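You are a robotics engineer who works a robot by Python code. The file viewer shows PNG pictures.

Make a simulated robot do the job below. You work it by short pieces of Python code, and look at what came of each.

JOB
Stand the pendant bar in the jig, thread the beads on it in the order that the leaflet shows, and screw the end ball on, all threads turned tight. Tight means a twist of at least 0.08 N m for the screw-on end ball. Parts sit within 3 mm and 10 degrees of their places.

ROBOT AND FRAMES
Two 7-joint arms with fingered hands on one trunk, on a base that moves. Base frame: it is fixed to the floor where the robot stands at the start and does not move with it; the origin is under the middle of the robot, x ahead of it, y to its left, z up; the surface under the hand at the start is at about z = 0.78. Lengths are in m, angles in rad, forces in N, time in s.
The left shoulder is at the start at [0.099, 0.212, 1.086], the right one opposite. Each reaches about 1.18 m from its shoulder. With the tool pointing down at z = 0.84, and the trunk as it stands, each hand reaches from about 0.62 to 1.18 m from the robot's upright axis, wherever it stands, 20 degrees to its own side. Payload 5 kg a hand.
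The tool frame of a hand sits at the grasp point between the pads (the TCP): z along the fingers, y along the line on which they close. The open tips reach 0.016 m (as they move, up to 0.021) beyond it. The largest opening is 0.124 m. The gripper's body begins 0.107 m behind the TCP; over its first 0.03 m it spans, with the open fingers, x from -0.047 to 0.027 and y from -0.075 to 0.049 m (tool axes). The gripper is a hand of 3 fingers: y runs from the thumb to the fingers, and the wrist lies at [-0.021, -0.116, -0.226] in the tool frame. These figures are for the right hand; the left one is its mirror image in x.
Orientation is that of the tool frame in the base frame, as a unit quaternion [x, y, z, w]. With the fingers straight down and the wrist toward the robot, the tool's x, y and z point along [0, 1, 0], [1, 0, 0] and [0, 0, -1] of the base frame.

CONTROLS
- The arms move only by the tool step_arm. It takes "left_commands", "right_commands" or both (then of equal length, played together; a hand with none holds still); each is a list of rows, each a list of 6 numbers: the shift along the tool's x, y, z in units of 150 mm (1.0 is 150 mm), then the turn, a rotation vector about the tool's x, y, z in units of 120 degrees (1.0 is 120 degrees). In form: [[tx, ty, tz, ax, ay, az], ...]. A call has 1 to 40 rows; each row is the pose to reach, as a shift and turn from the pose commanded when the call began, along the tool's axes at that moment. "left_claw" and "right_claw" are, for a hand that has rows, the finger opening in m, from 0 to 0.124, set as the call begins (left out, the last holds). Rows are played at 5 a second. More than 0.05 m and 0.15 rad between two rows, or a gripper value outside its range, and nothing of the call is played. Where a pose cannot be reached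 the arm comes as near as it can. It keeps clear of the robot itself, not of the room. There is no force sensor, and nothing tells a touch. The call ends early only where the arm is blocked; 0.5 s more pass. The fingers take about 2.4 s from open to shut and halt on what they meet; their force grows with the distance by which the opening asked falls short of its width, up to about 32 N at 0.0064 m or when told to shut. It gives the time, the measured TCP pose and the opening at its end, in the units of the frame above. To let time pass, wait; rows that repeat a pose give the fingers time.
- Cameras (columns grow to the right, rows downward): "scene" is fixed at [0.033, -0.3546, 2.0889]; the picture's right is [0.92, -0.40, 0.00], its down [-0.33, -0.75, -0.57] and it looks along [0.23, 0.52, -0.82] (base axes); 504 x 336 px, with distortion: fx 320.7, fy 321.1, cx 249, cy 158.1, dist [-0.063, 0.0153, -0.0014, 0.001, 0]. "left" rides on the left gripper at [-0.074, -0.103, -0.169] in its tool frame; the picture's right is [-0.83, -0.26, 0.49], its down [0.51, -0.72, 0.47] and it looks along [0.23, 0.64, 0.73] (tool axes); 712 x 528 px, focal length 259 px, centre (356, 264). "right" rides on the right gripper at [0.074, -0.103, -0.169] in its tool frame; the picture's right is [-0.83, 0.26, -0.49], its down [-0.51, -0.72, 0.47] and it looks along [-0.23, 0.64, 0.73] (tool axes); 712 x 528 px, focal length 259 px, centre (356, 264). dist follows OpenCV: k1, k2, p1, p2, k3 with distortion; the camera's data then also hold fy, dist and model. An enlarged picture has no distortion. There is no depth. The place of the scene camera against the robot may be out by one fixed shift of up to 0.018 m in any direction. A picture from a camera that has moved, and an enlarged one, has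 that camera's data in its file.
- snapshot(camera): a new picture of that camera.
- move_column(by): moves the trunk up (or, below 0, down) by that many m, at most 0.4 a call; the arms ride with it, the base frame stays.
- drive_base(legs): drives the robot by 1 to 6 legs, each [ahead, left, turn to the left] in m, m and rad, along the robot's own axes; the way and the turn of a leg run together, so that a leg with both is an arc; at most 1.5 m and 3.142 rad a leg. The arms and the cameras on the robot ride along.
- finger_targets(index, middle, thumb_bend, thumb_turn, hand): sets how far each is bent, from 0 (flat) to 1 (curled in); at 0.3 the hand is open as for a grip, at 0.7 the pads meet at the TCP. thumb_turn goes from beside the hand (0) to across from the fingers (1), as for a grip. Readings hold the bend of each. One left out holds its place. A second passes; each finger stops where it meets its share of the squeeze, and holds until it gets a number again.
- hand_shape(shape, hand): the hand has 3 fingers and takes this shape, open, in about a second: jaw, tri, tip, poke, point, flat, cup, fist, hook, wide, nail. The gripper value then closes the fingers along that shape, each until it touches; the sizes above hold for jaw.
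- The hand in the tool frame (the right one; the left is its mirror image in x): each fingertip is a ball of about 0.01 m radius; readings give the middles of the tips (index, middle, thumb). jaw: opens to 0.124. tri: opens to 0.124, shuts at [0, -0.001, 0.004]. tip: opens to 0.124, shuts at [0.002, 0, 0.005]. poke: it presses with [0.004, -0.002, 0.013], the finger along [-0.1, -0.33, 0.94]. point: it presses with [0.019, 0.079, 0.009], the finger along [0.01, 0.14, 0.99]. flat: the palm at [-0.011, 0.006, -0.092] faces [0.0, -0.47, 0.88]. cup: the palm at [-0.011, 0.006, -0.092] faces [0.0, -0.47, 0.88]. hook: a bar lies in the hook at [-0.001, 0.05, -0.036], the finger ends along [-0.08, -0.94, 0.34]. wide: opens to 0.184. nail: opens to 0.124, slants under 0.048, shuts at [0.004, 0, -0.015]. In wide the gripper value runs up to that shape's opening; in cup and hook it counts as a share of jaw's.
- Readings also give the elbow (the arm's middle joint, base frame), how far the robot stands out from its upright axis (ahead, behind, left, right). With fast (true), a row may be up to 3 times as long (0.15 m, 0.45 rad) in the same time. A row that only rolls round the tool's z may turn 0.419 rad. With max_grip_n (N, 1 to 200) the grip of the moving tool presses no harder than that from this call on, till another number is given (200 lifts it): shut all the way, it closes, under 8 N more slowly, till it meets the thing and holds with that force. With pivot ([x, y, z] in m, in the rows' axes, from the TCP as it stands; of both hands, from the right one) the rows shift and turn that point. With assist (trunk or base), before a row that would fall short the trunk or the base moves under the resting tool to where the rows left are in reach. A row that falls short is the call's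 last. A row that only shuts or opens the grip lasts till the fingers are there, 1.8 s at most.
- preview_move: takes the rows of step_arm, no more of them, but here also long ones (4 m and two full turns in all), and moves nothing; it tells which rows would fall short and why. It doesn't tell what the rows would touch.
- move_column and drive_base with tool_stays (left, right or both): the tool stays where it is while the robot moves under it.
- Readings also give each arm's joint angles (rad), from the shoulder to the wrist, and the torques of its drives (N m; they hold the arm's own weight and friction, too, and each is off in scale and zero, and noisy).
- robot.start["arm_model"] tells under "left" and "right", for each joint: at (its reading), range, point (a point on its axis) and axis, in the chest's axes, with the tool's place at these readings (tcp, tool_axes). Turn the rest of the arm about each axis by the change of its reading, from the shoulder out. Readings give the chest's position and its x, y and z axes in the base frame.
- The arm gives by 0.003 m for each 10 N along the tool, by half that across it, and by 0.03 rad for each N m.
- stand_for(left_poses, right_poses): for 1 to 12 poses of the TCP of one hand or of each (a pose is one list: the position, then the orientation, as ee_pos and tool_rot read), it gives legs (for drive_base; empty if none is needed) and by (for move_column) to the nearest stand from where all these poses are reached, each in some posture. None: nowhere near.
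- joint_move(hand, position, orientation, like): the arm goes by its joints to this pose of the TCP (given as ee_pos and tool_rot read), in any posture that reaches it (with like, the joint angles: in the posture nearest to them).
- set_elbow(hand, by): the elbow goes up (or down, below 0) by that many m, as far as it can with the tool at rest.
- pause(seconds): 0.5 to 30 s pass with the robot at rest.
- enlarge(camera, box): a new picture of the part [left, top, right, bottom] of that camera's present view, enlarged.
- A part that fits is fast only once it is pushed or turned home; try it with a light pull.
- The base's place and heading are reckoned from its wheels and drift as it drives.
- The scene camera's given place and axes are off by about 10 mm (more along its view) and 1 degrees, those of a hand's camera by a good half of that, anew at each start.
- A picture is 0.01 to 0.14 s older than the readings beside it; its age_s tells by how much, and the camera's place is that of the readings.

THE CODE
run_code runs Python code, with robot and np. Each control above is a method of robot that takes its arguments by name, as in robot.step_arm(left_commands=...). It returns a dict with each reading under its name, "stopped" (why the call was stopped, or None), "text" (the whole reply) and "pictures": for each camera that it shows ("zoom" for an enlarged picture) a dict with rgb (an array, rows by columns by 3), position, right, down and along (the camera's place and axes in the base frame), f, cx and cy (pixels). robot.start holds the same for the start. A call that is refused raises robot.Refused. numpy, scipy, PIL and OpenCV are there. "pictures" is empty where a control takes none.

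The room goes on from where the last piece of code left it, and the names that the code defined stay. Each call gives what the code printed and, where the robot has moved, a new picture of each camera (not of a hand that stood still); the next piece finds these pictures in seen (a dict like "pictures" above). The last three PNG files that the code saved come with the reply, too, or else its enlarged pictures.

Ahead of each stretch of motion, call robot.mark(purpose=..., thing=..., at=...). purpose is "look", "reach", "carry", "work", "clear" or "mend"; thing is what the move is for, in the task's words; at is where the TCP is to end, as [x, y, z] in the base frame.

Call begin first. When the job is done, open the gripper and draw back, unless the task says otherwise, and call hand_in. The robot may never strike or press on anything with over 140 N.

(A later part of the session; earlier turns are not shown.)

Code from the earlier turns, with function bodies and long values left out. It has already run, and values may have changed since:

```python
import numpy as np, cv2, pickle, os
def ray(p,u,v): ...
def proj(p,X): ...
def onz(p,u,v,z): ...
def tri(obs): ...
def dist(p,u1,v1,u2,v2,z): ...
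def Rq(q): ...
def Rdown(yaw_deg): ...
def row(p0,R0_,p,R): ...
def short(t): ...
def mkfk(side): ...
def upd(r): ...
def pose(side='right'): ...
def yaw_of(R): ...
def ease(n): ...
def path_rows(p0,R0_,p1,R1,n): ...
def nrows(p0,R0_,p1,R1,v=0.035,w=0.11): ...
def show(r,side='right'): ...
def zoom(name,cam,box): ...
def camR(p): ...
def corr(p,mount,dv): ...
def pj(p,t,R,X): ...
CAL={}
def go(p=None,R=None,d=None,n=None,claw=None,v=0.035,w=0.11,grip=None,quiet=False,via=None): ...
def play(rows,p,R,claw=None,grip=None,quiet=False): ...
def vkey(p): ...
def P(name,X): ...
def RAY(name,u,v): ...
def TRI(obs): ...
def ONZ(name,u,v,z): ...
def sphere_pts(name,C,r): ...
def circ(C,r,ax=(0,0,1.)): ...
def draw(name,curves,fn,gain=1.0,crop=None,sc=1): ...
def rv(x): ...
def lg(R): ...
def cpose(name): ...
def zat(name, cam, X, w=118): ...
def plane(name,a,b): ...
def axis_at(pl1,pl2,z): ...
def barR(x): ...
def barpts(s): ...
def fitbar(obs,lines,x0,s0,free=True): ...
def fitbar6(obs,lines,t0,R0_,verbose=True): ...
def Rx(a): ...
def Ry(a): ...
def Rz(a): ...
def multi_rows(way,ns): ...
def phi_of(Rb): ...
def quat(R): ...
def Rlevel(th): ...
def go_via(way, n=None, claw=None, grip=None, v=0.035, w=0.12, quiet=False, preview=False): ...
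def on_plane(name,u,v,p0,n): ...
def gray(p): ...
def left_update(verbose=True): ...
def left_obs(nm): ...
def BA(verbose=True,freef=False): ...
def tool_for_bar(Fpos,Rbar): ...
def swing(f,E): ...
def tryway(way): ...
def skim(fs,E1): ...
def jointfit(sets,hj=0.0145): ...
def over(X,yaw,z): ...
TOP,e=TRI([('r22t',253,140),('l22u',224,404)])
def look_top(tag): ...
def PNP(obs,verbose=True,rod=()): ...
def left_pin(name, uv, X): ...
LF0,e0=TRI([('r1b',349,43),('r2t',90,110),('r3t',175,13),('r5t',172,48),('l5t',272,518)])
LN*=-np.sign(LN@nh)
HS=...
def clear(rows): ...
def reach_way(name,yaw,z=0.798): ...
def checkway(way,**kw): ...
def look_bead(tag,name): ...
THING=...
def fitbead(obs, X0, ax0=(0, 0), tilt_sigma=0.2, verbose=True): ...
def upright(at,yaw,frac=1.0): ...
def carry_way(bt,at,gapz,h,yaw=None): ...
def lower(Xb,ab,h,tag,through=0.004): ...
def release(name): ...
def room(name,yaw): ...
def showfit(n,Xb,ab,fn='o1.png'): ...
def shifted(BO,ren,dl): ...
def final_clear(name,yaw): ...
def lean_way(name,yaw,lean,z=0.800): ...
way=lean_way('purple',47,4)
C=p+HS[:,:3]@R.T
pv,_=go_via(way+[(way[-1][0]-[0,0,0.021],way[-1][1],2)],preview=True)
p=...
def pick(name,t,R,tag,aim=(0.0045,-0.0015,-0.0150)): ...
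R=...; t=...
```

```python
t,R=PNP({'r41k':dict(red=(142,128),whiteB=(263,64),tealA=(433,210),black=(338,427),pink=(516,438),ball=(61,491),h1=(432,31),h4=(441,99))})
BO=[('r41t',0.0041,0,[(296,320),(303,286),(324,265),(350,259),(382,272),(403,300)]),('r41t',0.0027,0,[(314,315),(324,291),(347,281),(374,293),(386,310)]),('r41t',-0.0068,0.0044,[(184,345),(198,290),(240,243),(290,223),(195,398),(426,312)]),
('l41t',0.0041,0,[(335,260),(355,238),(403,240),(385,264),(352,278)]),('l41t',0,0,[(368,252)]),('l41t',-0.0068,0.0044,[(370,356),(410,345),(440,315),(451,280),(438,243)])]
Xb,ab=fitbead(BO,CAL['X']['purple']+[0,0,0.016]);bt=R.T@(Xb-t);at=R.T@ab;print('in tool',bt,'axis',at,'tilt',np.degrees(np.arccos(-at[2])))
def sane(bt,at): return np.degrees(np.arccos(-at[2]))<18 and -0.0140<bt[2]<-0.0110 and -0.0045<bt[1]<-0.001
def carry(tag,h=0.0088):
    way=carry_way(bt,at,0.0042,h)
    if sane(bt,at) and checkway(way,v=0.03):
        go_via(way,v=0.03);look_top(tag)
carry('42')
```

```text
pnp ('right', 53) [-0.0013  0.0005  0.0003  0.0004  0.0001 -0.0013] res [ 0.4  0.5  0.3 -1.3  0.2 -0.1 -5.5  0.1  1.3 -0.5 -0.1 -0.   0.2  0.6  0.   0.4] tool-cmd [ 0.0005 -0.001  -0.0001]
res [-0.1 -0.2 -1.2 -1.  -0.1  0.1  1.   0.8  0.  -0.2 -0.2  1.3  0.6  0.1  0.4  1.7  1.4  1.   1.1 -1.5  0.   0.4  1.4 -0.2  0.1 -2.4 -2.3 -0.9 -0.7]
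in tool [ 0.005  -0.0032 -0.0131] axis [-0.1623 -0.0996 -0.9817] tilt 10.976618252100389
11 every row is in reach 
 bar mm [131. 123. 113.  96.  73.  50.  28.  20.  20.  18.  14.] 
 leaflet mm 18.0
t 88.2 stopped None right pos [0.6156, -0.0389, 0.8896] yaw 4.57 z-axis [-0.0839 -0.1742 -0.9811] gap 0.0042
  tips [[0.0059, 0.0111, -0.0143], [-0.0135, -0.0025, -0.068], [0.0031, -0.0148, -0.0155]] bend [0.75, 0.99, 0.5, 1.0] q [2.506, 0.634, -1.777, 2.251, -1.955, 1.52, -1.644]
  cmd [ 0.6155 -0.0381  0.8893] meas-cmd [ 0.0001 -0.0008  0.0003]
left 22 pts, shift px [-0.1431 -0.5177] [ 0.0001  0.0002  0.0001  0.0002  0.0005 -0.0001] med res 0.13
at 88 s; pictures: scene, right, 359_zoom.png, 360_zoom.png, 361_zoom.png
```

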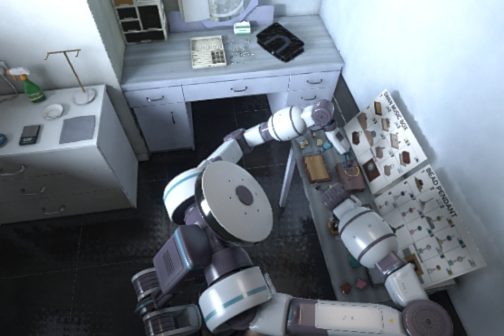

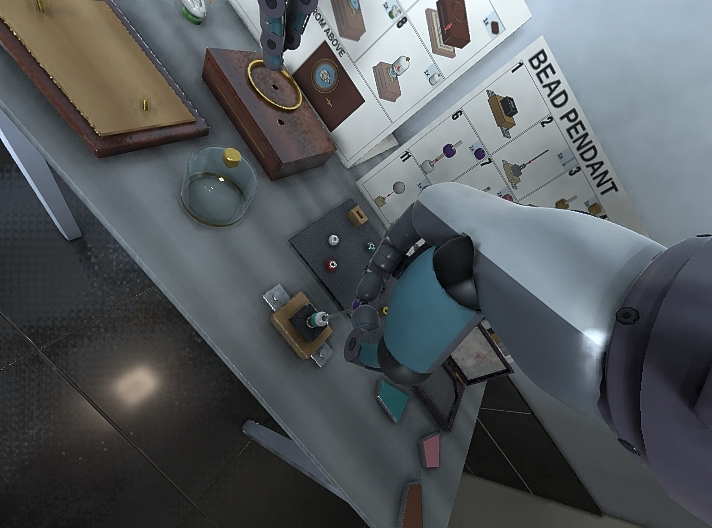

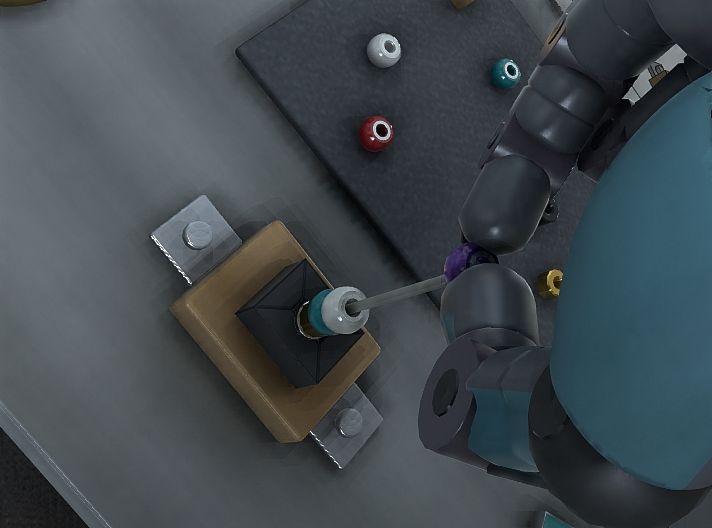

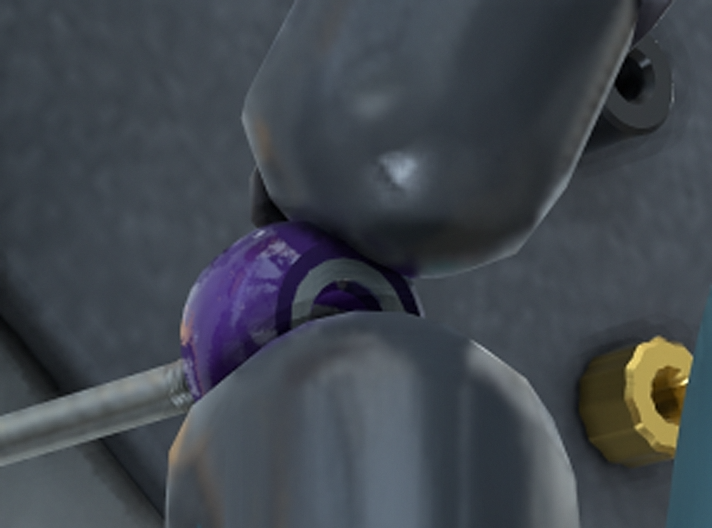

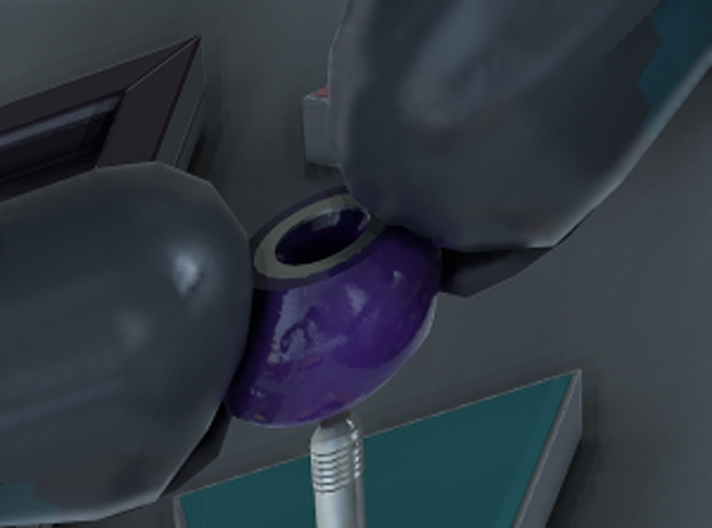

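```python
t,R=PNP({'r42k':dict(j1=(252,310),j2=(305,258),j4=(317,383),red=(382,129),whiteB=(390,47),tealA=(511,70))},rod=[('r42t',0,440),('r42t',180,384)])
left_pin('l42t',(337,420),TOP)
BO=[('r42t',0.0041,0,[(291,320),(299,286),(320,265),(346,258),(378,271),(400,300)]),('r42t',-0.0068,0.0044,[(180,345),(194,290),(236,243),(286,222),(191,398),(421,312)]),
('l42t',0.0041,0,[(254,264),(278,227),(320,200),(350,194),(383,222),(360,247),(320,271),(275,278)]),('l42t',0,0,[(322,237)]),('l42t',-0.0068,0.0044,[(225,400),(441,265),(436,315),(412,360),(245,422)])]
Xb,ab=fitbead(BO,TOP+[0,0,0.013]);e=Xb-ab*0.0088-TOP;print('in tool',R.T@(Xb-t),'axis',ab,'bottom - top',e)
if np.linalg.norm(e[:2])<0.0011 and ab[2]>0.995: lower(Xb,ab,0.0088,'43',through=0.003)
```

```text
pnp ('right', 54) [ 0.0006 -0.0003  0.0007  0.0004 -0.0004  0.001 ] res [ 1.7 -3.2  0.4  0.8 -0.5  1.7 -0.7  0.9 -0.8 -1.2 -0.  -0.3  0.5 -0.5] tool-cmd [ 0.001  -0.0011  0.    ]
left pin px [0.3108 0.1016]
res [ 0.1 -0.1 -0.8 -0.1  0.6  0.9  0.8  0.1 -0.3  0.6  1.3  1.4 -1.   0.1  1.3  0.  -1.3 -0.2  0.9 -0.1 -0.3 -0.7  0.5 -0.1  1.2  1.1  0.9]
in tool [ 0.0052 -0.0033 -0.013 ] axis [-0.0123 -0.0115  0.9999] bottom - top [0.0004 0.0001 0.0034]
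move [-0.0003 -0.0001 -0.0152]
t 89.6 stopped None right pos [0.6146, -0.04, 0.8745] yaw 4.57 z-axis [-0.0839 -0.1742 -0.9811] gap 0.0042
  tips [[0.0059, 0.0111, -0.0143], [-0.0135, -0.0025, -0.068], [0.0031, -0.0148, -0.0155]] bend [0.75, 0.99, 0.5, 1.0] q [2.485, 0.634, -1.791, 2.257, -1.984, 1.515, -1.632]
  cmd [ 0.6151 -0.0381  0.8741] meas-cmd [-0.0005 -0.0019  0.0004]
at 90 s; pictures: scene, right, 364_zoom.png, 365_zoom.png
```

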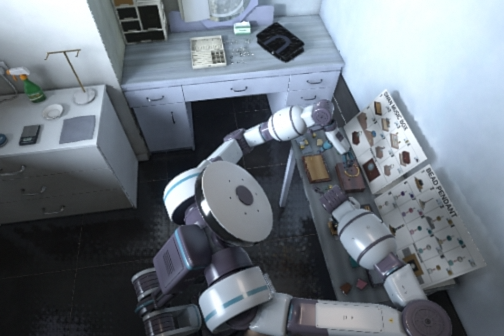

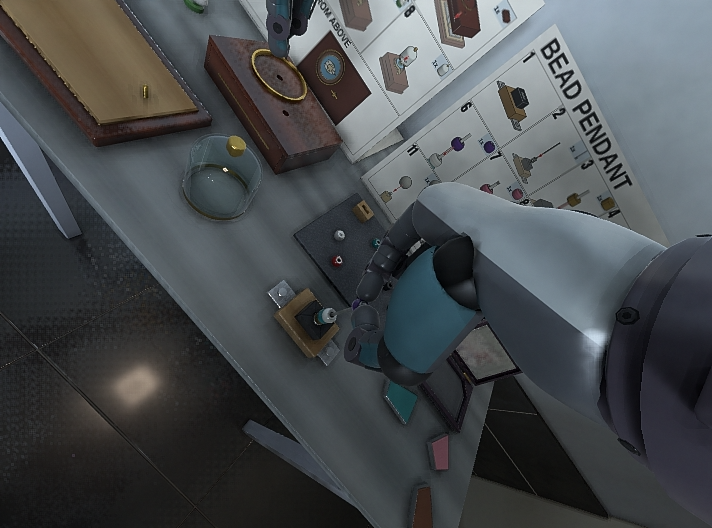

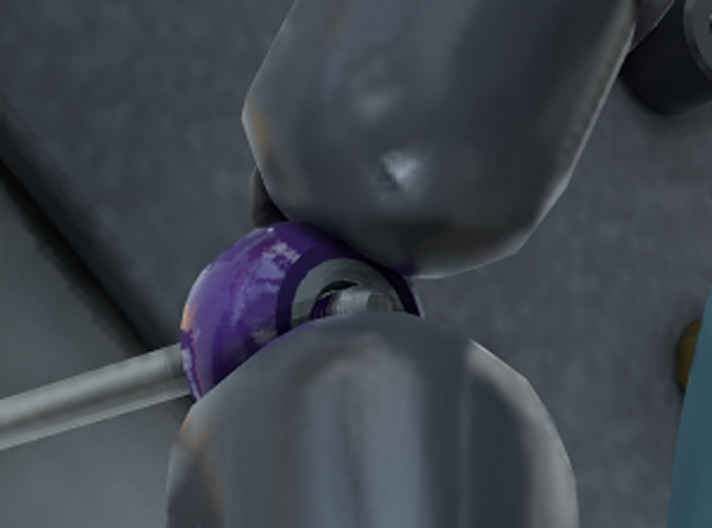

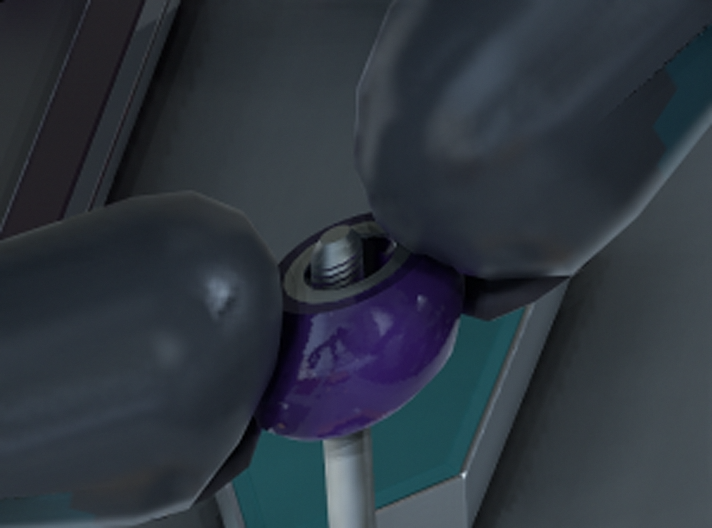

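```python
release('purple')
zoom('l44t','left',[450,45,590,160])
for y in (25,35,42): print(y,room('pink',y),'leaflet',final_clear('pink',y))
way=reach_way('pink',40,z=0.799)
pv,_=go_via(way+[(way[-1][0]-[0,0,0.02],way[-1][1],2)],preview=True);print(short(pv['text']))
if 'would fall short' not in pv['text'] and final_clear('pink',40)>6 and checkway(way):
    robot.mark(purpose='reach',thing='pink bead',at=[float(way[-1][0][0]),float(way[-1][0][1]),0.781])
    r=go_via(way);left_update()
    zoom('r44k','right',[195,200,395,400]);zat('l44b','left',CAL['X']['pink']+[0,0,0.008],w=90)
    draw('l44t',[],'o1.png',gain=1.3);draw('r44k',[],'o2.png');draw('l44b',[],'o3.png',gain=1.4)
```

```text
t 91.0 stopped None right pos [0.6146, -0.04, 0.8745] yaw 4.57 z-axis [-0.0839 -0.1742 -0.9811] gap 0.0243
  tips [[0.0044, 0.0218, -0.0135], [-0.0125, -0.0053, -0.0567], [0.0027, -0.0228, -0.016]] bend [0.72, 0.93, 0.5, 1.0] q [2.485, 0.634, -1.791, 2.257, -1.984, 1.515, -1.632]
  cmd [ 0.6151 -0.0381  0.8741] meas-cmd [-0.0005 -0.0019  0.0004]
25 [(23, 'black'), (23, 'goldB'), (44, 'tealA')] leaflet 4
35 [(28, 'black'), (28, 'goldB'), (38, 'tealA')] leaflet 6
42 [(31, 'black'), (33, 'goldB'), (33, 'tealA')] leaflet 8
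every row is in reach
10 every row is in reach 
 bar mm [  9.  18.  17.  28.  55.  83. 116. 143. 151. 149.] 
 leaflet mm 18.0
t 93.5 stopped None right pos [0.7753, -0.1316, 0.7993] yaw 39.95 z-axis [ 0.0035  0.0028 -1.    ] gap 0.0244
  tips [[0.0044, 0.0218, -0.0135], [-0.0125, -0.0053, -0.0567], [0.0027, -0.0228, -0.016]] bend [0.72, 0.93, 0.5, 1.0] q [2.257, 0.895, -1.777, 1.874, -1.822, 0.789, -2.751]
  cmd [ 0.7748 -0.13    0.799 ] meas-cmd [ 0.0005 -0.0016  0.0003]
left 24 pts, shift px [-1.8634 -0.794 ] [-0.0004  0.0002  0.0002  0.0009 -0.0001 -0.0002] med res 0.14
at 93 s; pictures: scene, right, o1.png, o2.png, o3.png
```

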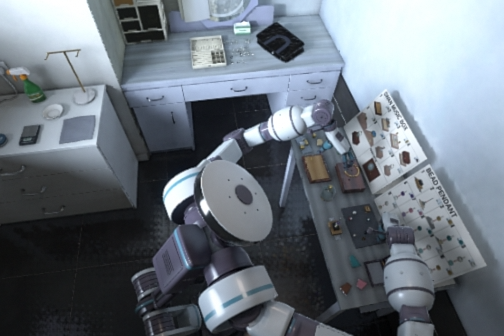

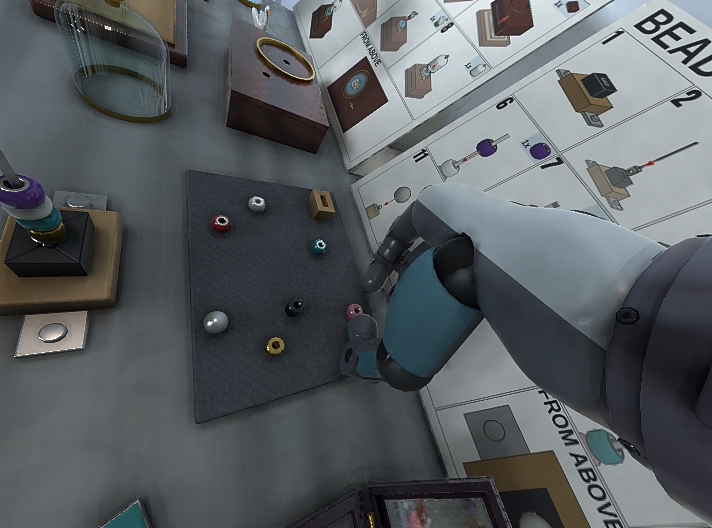

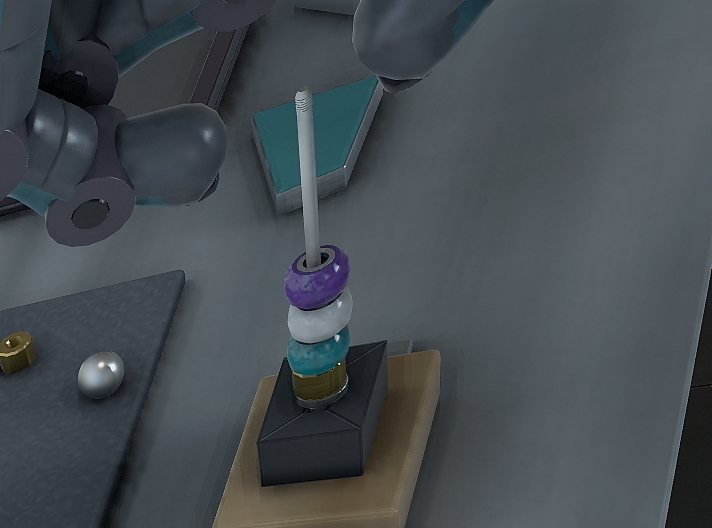

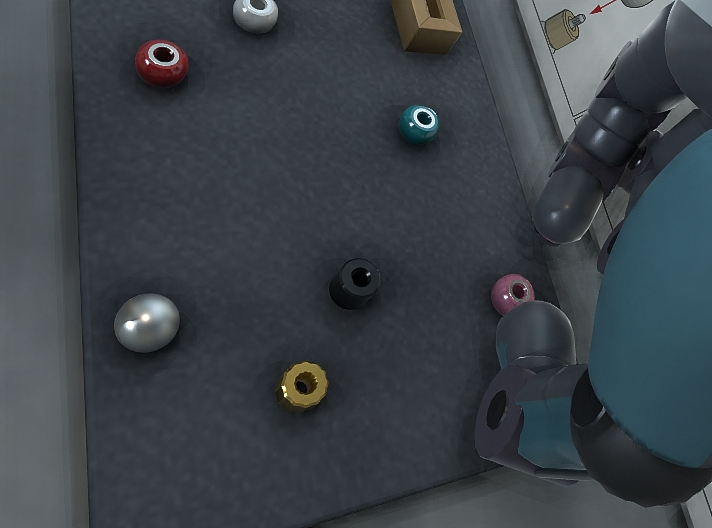

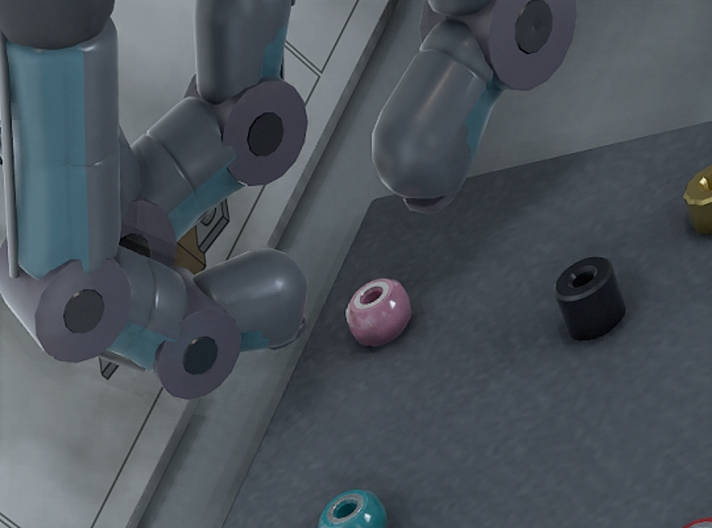

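```python
t,R=PNP({'r44k':dict(red=(163,54),tealA=(425,118),black=(360,276),pink=(519,291),goldB=(306,384),ball=(147,323))})
pick('pink',t,R,'45')
```

```text
pnp ('right', 57) [-0.0012  0.0006 -0.0002 -0.      0.0003 -0.0004] res [ 0.8  0.5 -0.9 -0.5  0.4  1.3  1.1 -0.1 -0.7 -0.8 -0.7 -0.3] tool-cmd [-0.0005 -0.0008 -0.0011]
bead in tool [ 0.0034 -0.0001  0.0019]
move [ 0.0018  0.0001 -0.0169]
t 94.4 stopped None right pos [0.7779, -0.13, 0.7827] yaw 39.95 z-axis [ 0.0027  0.001  -1.    ] gap 0.0244
  tips [[0.0044, 0.0218, -0.0135], [-0.0125, -0.0053, -0.0567], [0.0027, -0.0228, -0.016]] bend [0.72, 0.93, 0.5, 1.0] q [2.232, 0.888, -1.78, 1.861, -1.843, 0.771, -2.747]
  cmd [ 0.7766 -0.1299  0.7821] meas-cmd [ 0.0013 -0.0001  0.0006]
t 96.1 stopped None right pos [0.7778, -0.1296, 0.7829] yaw 39.84 z-axis [ 0.0027  0.001  -1.    ] gap 0.0062
  tips [[0.0063, 0.0114, -0.0145], [-0.0134, -0.0049, -0.0639], [0.0038, -0.0157, -0.0174]] bend [0.75, 0.97, 0.5, 1.0] q [2.232, 0.888, -1.778, 1.861, -1.843, 0.771, -2.747]
  cmd [ 0.7766 -0.1299  0.7821] meas-cmd [0.0012 0.0003 0.0008]
t 97.2 stopped None right pos [0.7768, -0.1325, 0.8007] yaw 39.84 z-axis [ 0.0008  0.0018 -1.    ] gap 0.0053
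  tips [[0.0063, 0.0114, -0.0145], [-0.0123, -0.004, -0.0673], [0.0038, -0.0157, -0.0174]] bend [0.75, 0.99, 0.5, 1.0] q [2.25, 0.894, -1.765, 1.866, -1.817, 0.794, -2.759]
  cmd [ 0.7766 -0.1299  0.8001] meas-cmd [ 0.0002 -0.0026  0.0006]
left 24 pts, shift px [-0.6829 -0.049 ] [-0.0004  0.0003  0.0005  0.0007 -0.0007  0.0003] med res 0.13
at 97 s; pictures: scene, right, 380_zoom.png, 381_zoom.png, 382_zoom.png
```

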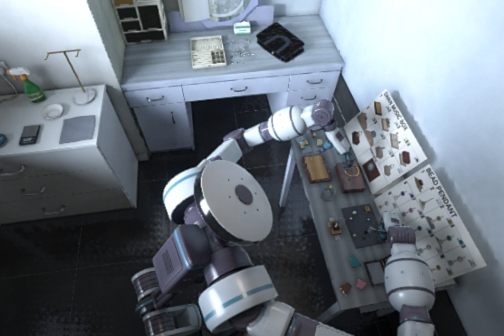

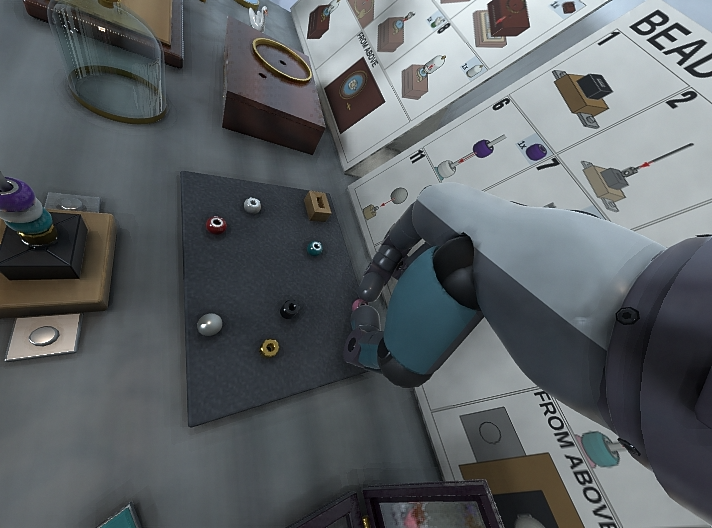

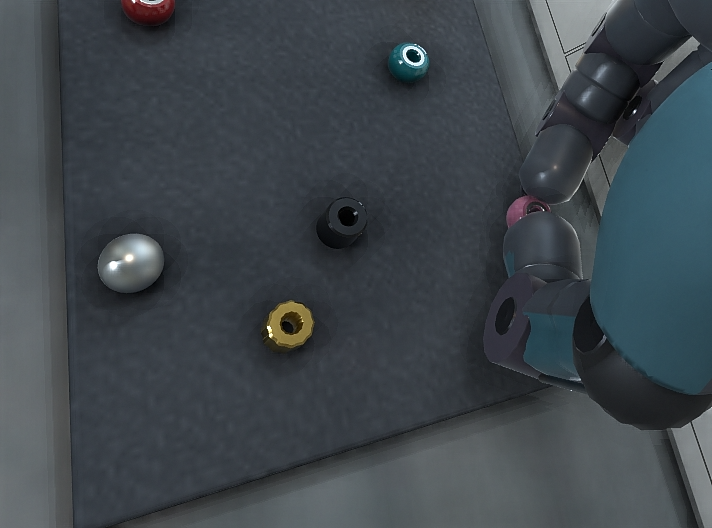

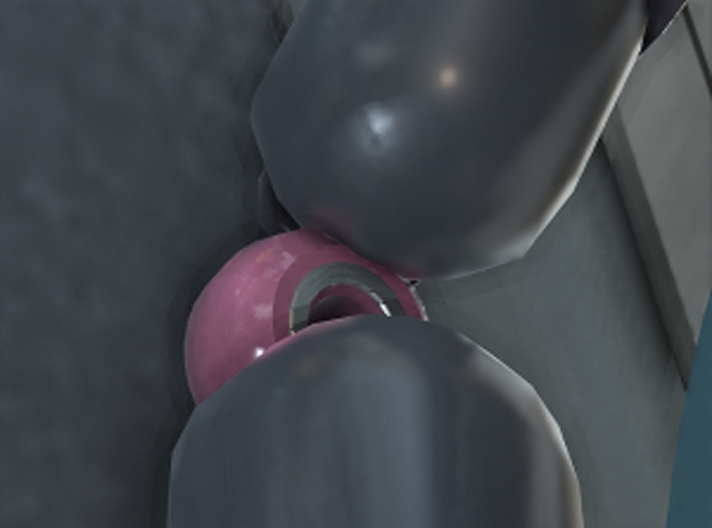

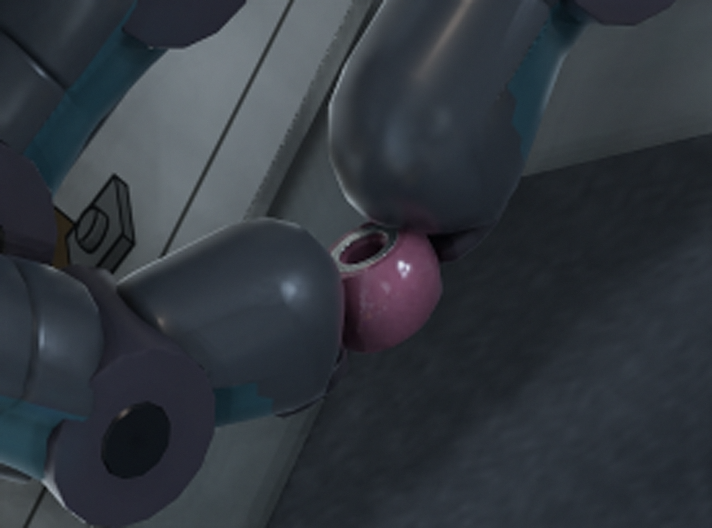

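```python
t,R=PNP({'r45k':dict(tealA=(413,55),black=(347,215),goldB=(291,324),ball=(131,263))})
BO=[('r45t',0.0041,0,[(290,325),(297,292),(318,270),(345,263),(378,276),(402,305)]),('r45t',0.0027,0,[(308,320),(318,295),(342,285),(370,296),(385,315)]),('r45t',-0.0068,0.0044,[(184,350),(198,296),(240,250),(290,231),(194,400),(427,318)]),
('l45t',0.0041,0,[(332,254),(352,234),(396,237),(380,259),(348,272)]),('l45t',0,0,[(363,249)]),('l45t',-0.0068,0.0044,[(365,351),(402,341),(432,312),(442,278),(430,240)])]
Xb,ab=fitbead(BO,CAL['X']['pink']+[0,0,0.016]);bt=R.T@(Xb-t);at=R.T@ab;print('in tool',bt,'axis',at,'tilt',np.degrees(np.arccos(-at[2])))
carry('46')
```

```text
pnp ('right', 60) [-0.0007  0.0007  0.0001  0.0003  0.0004 -0.0005] res [ 0.2  0.2  0.4  1.2 -0.  -1.  -0.6 -0.2] tool-cmd [ 0.0009 -0.0013 -0.0003]
res [ 0.  -0.8 -1.6 -1.  -0.2  0.3  1.2  0.9 -0.1 -0.1  0.2  1.1  0.8  0.3  0.3  0.9  2.   0.6  1.  -1.1  0.8  0.4  1.  -0.8 -0.6 -1.8 -1.  -0.3 -0.5]
in tool [ 0.0052 -0.0036 -0.0133] axis [-0.092  -0.0675 -0.9935] tilt 6.549190893825063
11 every row is in reach 
 bar mm [146. 138. 125. 106.  83.  58.  30.  20.  20.  18.  13.] 
 leaflet mm 20.0
t 99.7 stopped None right pos [0.6155, -0.0391, 0.8878] yaw 4.60 z-axis [-0.0609 -0.0986 -0.9933] gap 0.0054
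  tips [[0.0067, 0.0099, -0.0156], [-0.0129, -0.0033, -0.0684], [0.0038, -0.0157, -0.0174]] bend [0.75, 1.0, 0.5, 1.0] q [2.461, 0.677, -1.754, 2.279, -2.012, 1.482, -1.614]
  cmd [ 0.6162 -0.0374  0.8887] meas-cmd [-0.0007 -0.0017 -0.0009]
left 23 pts, shift px [-0.5126  0.1939] [-0.0002  0.0001  0.0002  0.0002  0.0004  0.0005] med res 0.10
at 100 s; pictures: scene, right, 387_zoom.png, 388_zoom.png, 389_zoom.png
```

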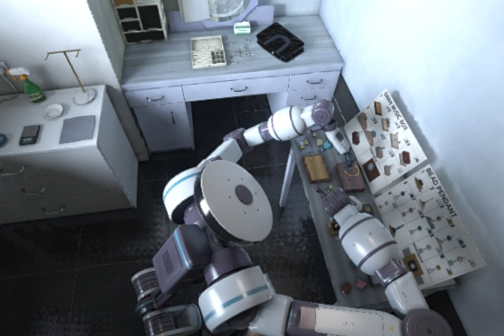

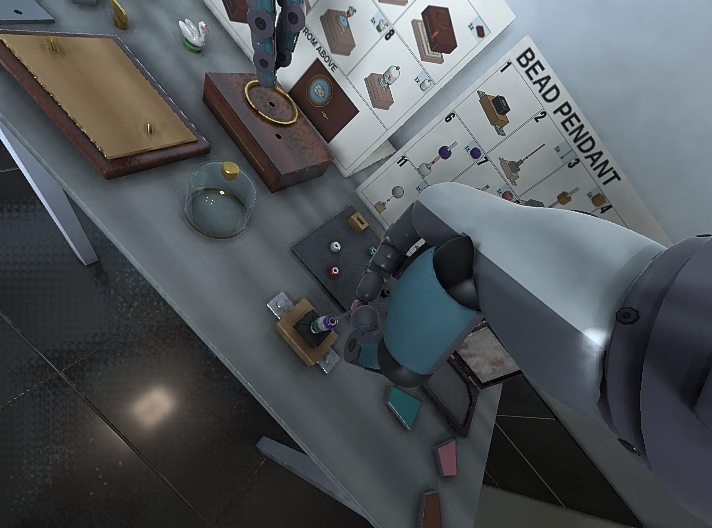

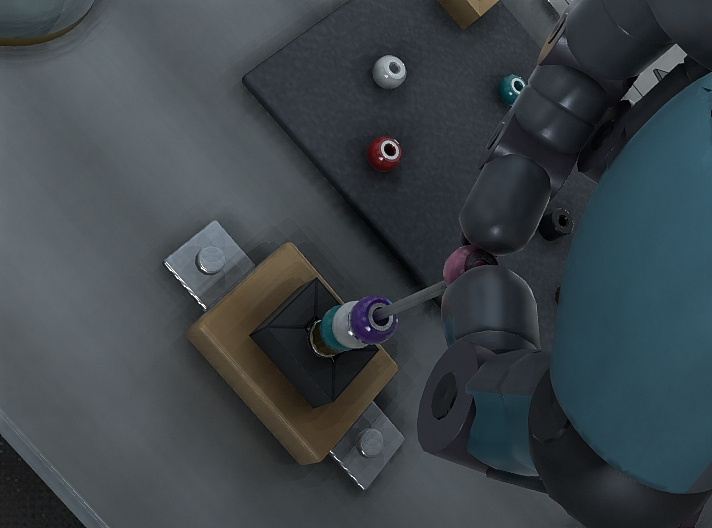

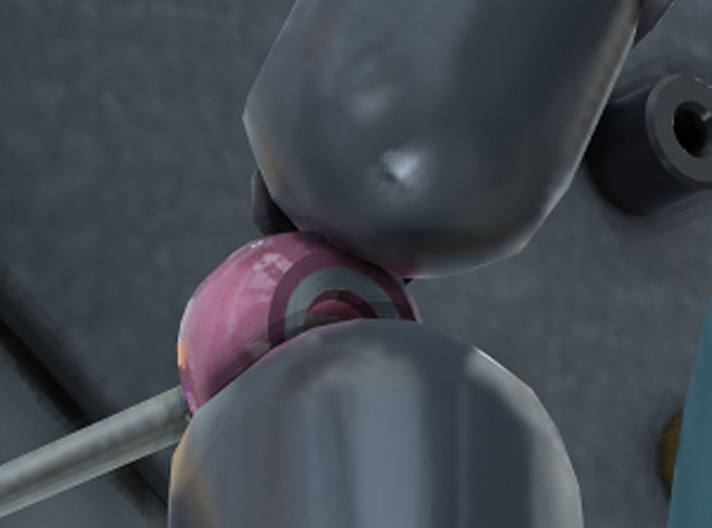

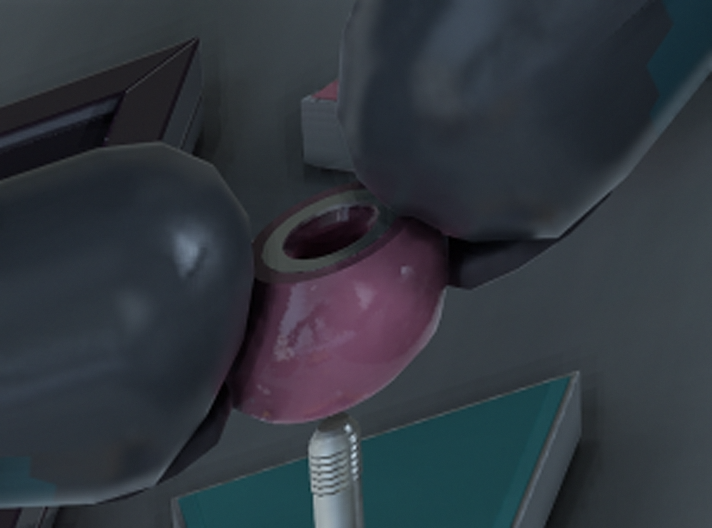

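```python
t,R=PNP({'r46k':dict(j1=(266,328),j2=(316,277),j4=(332,402),red=(390,150),whiteB=(395,68),black=(562,220))},rod=[('r46t',0,489),('r46t',180,413)])
left_pin('l46t',(335,421),TOP)
BO=[('r46t',0.0041,0,[(285,330),(292,296),(313,274),(341,267),(374,280),(398,309)]),('r46t',-0.0068,0.0044,[(178,352),(192,298),(236,251),(286,232),(190,405),(421,320)]),
('l46t',0.0041,0,[(261,258),(285,222),(325,198),(360,190),(392,212),(370,240),(328,265),(283,272)]),('l46t',0,0,[(330,231)]),('l46t',-0.0068,0.0044,[(230,395),(448,262),(442,312),(418,356),(248,417)])]
Xb,ab=fitbead(BO,TOP+[0,0,0.013]);e=Xb-ab*0.0088-TOP;print('in tool',R.T@(Xb-t),'axis',ab,'bottom - top',e)
if np.linalg.norm(e[:2])<0.0011 and ab[2]>0.995: lower(Xb,ab,0.0088,'47',through=0.003)
```

```text
pnp ('right', 61) [ 0.0006 -0.0006  0.0011 -0.0008  0.0001  0.0003] res [ 0.3 -1.4  0.5  0.6  0.5  0.6 -0.6 -0.3 -1.2 -0.8  0.4  1.1 -0.7  0.6] tool-cmd [ 0.0003 -0.0005  0.0005]
left pin px [0.268  2.7756]
res [ 0.6  0.  -1.2 -1.1 -0.4  0.4  1.4  0.9  0.1  0.3  1.   1.7 -0.2  0.8  1.4  0.2 -2.7 -0.6  0.8 -0.1  0.2 -0.2  0.8 -0.5  0.6  0.4  1.2]
in tool [ 0.0053 -0.0038 -0.013 ] axis [-0.0245 -0.0316  0.9992] bottom - top [-0.0001  0.0007  0.0037]
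move [ 0.0002 -0.0007 -0.0155]
t 101.0 stopped None right pos [0.617, -0.0387, 0.8728] yaw 4.77 z-axis [-0.0622 -0.0973 -0.9933] gap 0.0054
  tips [[0.0067, 0.0099, -0.0156], [-0.0129, -0.0033, -0.0684], [0.0038, -0.0157, -0.0174]] bend [0.75, 1.0, 0.5, 1.0] q [2.438, 0.679, -1.768, 2.281, -2.046, 1.475, -1.606]
  cmd [ 0.6164 -0.038   0.8732] meas-cmd [ 0.0006 -0.0007 -0.0004]
at 101 s; pictures: scene, right, 392_zoom.png, 393_zoom.png
```

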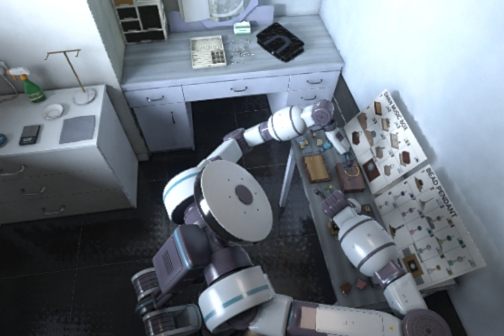

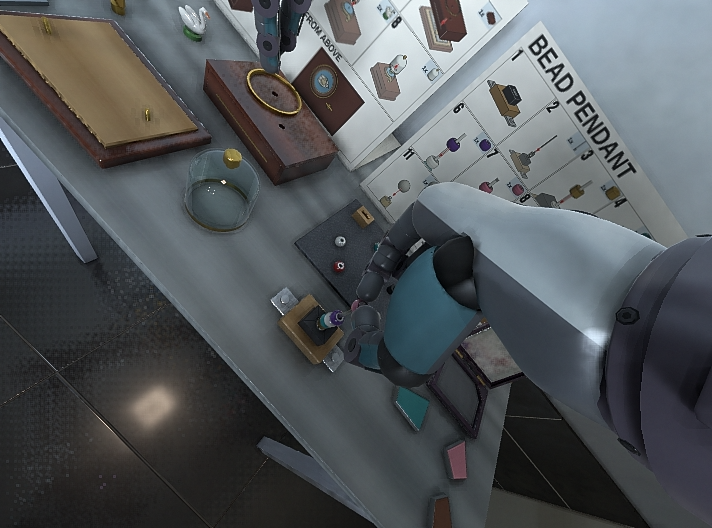

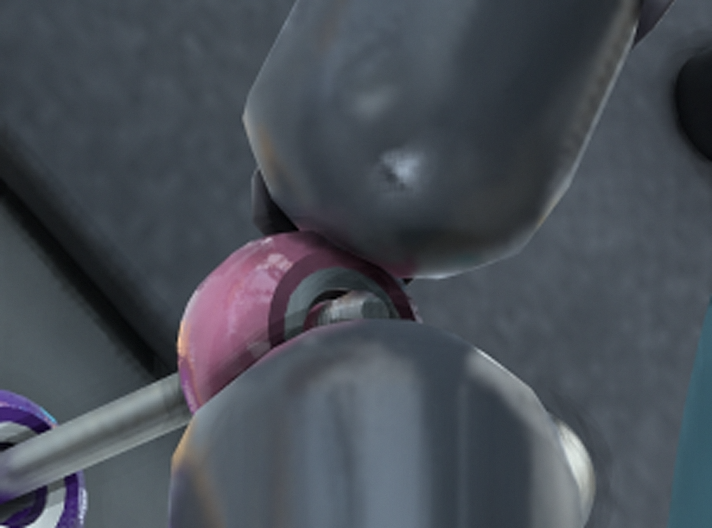

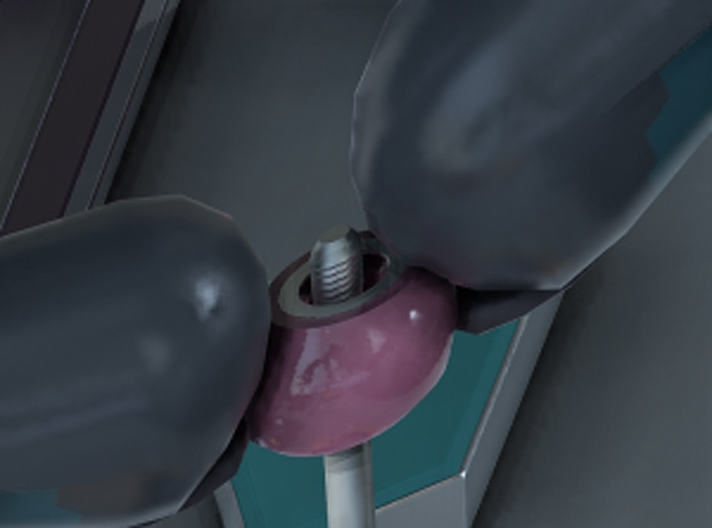

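```python
release('pink')
zoom('l48t','left',[450,45,590,160])
for y in (0,5,15): print(y,room('tealA',y),'leaflet',final_clear('tealA',y))
way=reach_way('tealA',5,z=0.799)
pv,_=go_via(way+[(way[-1][0]-[0,0,0.02],way[-1][1],2)],preview=True);print(short(pv['text']))
if 'would fall short' not in pv['text'] and final_clear('tealA',5)>6 and checkway(way):
    robot.mark(purpose='reach',thing='teal bead',at=[float(way[-1][0][0]),float(way[-1][0][1]),0.781])
    r=go_via(way);left_update()
    zoom('r48k','right',[210,240,400,460]);zat('l48b','left',CAL['X']['tealA']+[0,0,0.008],w=90)
    draw('l48t',[],'o1.png',gain=1.3);draw('r48k',[],'o2.png');draw('l48b',[],'o3.png',gain=1.4)
```

```text
t 102.4 stopped None right pos [0.617, -0.0387, 0.8732] yaw 4.77 z-axis [-0.0607 -0.0987 -0.9933] gap 0.025
  tips [[0.005, 0.0213, -0.0146], [-0.0134, -0.0043, -0.057], [0.0029, -0.0226, -0.0163]] bend [0.72, 0.93, 0.5, 1.0] q [2.438, 0.679, -1.768, 2.283, -2.046, 1.475, -1.606]
  cmd [ 0.6164 -0.038   0.8732] meas-cmd [ 0.0006 -0.0007  0.    ]
0 [(18, 'h3'), (22, 'h4'), (27, 'black')] leaflet 14
5 [(15, 'h3'), (21, 'h4'), (23, 'black')] leaflet 16
15 [(9, 'h3'), (17, 'black'), (18, 'h4')] leaflet 20
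every row is in reach
9 every row is in reach 
 bar mm [ 7. 15. 14. 28. 47. 67. 78. 78. 74.] 
 leaflet mm 26.0
t 104.7 stopped None right pos [0.7735, -0.0651, 0.8007] yaw 4.87 z-axis [-0.0016  0.0042 -1.    ] gap 0.0252
  tips [[0.005, 0.0213, -0.0146], [-0.0134, -0.0043, -0.057], [0.0025, -0.0235, -0.0162]] bend [0.72, 0.93, 0.5, 1.0] q [2.271, 0.707, -1.798, 1.953, -2.227, 1.173, -1.792]
  cmd [ 0.7707 -0.0643  0.799 ] meas-cmd [ 0.0028 -0.0008  0.0017]
left 23 pts, shift px [ 1.0489 -1.0854] [ 0.0004 -0.      0.0003  0.0012  0.0002 -0.0002] med res 0.11
at 105 s; pictures: scene, right, o1.png, o2.png, o3.png
```

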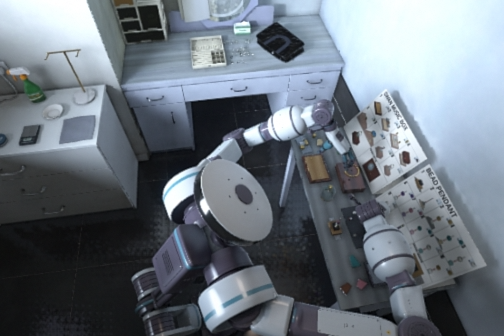

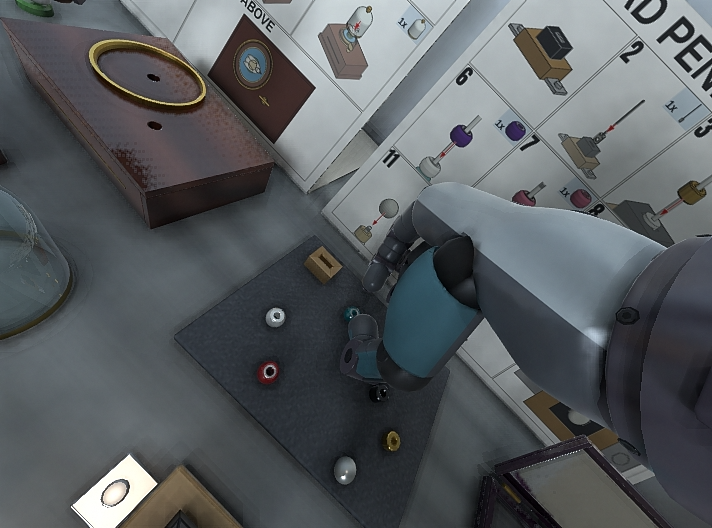

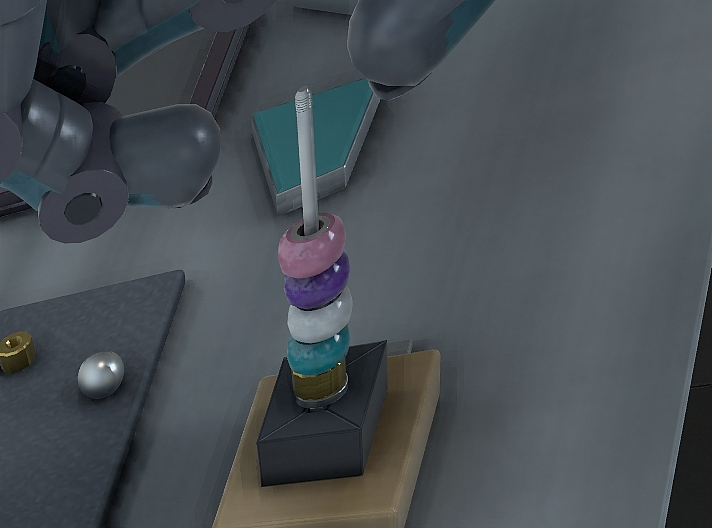

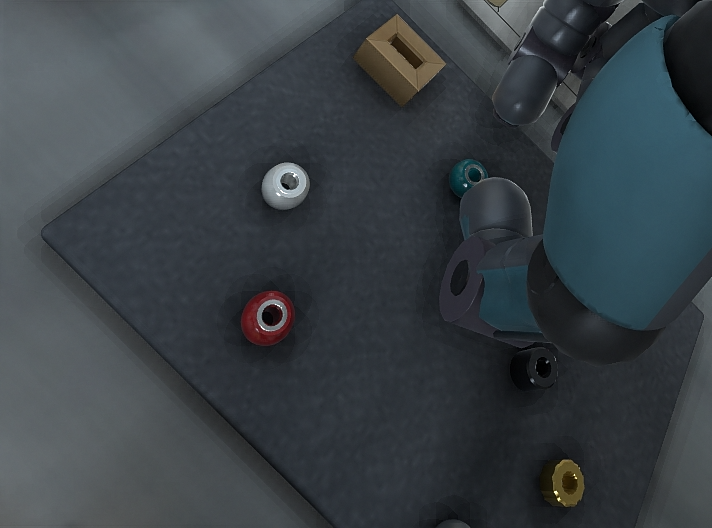

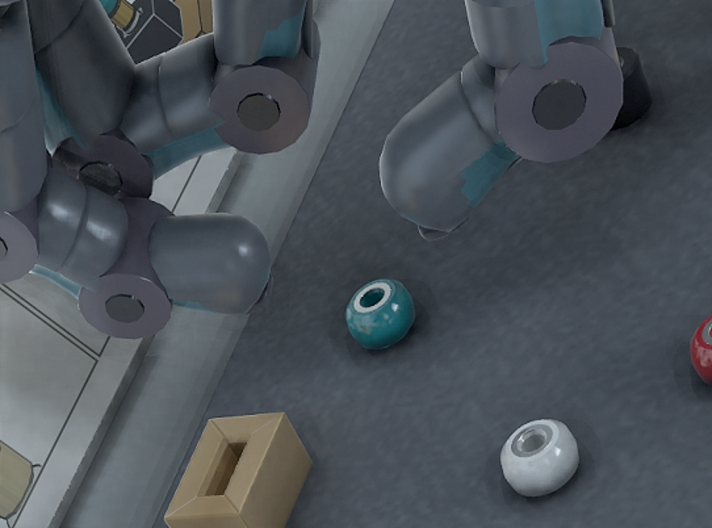

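```python
t,R=PNP({'r48k':dict(whiteB=(290,181),red=(273,315),tealA=(475,175),black=(543,367),goldB=(568,483),h2=(398,16),h3=(445,64))})
pick('tealA',t,R,'49')
```

```text
pnp ('right', 64) [ 0.0004 -0.0002  0.0001 -0.0002 -0.0001 -0.0003] res [-0.2 -0.  -0.  -0.5 -0.5  0.1 -0.2  0.7  0.5 -0.4 -0.5 -0.4  1.   0.8] tool-cmd [ 0.0016 -0.0005  0.0022]
bead in tool [ 0.0039 -0.002   0.0049]
move [-0.0004 -0.0006 -0.0199]
t 105.7 stopped None right pos [0.7711, -0.0663, 0.7807] yaw 4.87 z-axis [ 0.0012  0.0043 -1.    ] gap 0.0254
  tips [[0.005, 0.0213, -0.0146], [-0.0134, -0.0043, -0.057], [0.0025, -0.0235, -0.0162]] bend [0.72, 0.93, 0.5, 1.0] q [2.241, 0.705, -1.806, 1.948, -2.264, 1.157, -1.777]
  cmd [ 0.7703 -0.0649  0.7791] meas-cmd [ 0.0008 -0.0014  0.0016]
t 107.0 stopped None right pos [0.771, -0.0665, 0.7802] yaw 4.87 z-axis [ 0.0012  0.0043 -1.    ] gap 0.0084
  tips [[0.0055, 0.0119, -0.0144], [-0.0119, -0.0043, -0.0599], [0.0027, -0.016, -0.0169]] bend [0.75, 0.94, 0.5, 1.0] q [2.241, 0.705, -1.806, 1.948, -2.264, 1.157, -1.777]
  cmd [ 0.7703 -0.0649  0.7791] meas-cmd [ 0.0007 -0.0016  0.0011]
t 108.1 stopped None right pos [0.7719, -0.0663, 0.7976] yaw 4.87 z-axis [-0.0016  0.0042 -1.    ] gap 0.0052
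  tips [[0.0064, 0.0121, -0.0143], [-0.012, -0.004, -0.0657], [0.0028, -0.0151, -0.0174]] bend [0.74, 0.98, 0.5, 1.0] q [2.278, 0.709, -1.808, 1.958, -2.231, 1.166, -1.785]
  cmd [ 0.7703 -0.0649  0.7971] meas-cmd [ 0.0016 -0.0014  0.0005]
left 23 pts, shift px [-0.1016 -0.4743] [-0.      0.0006  0.001   0.0012 -0.0002 -0.0001] med res 0.22
at 108 s; pictures: scene, right, 408_zoom.png, 409_zoom.png, 410_zoom.png
```

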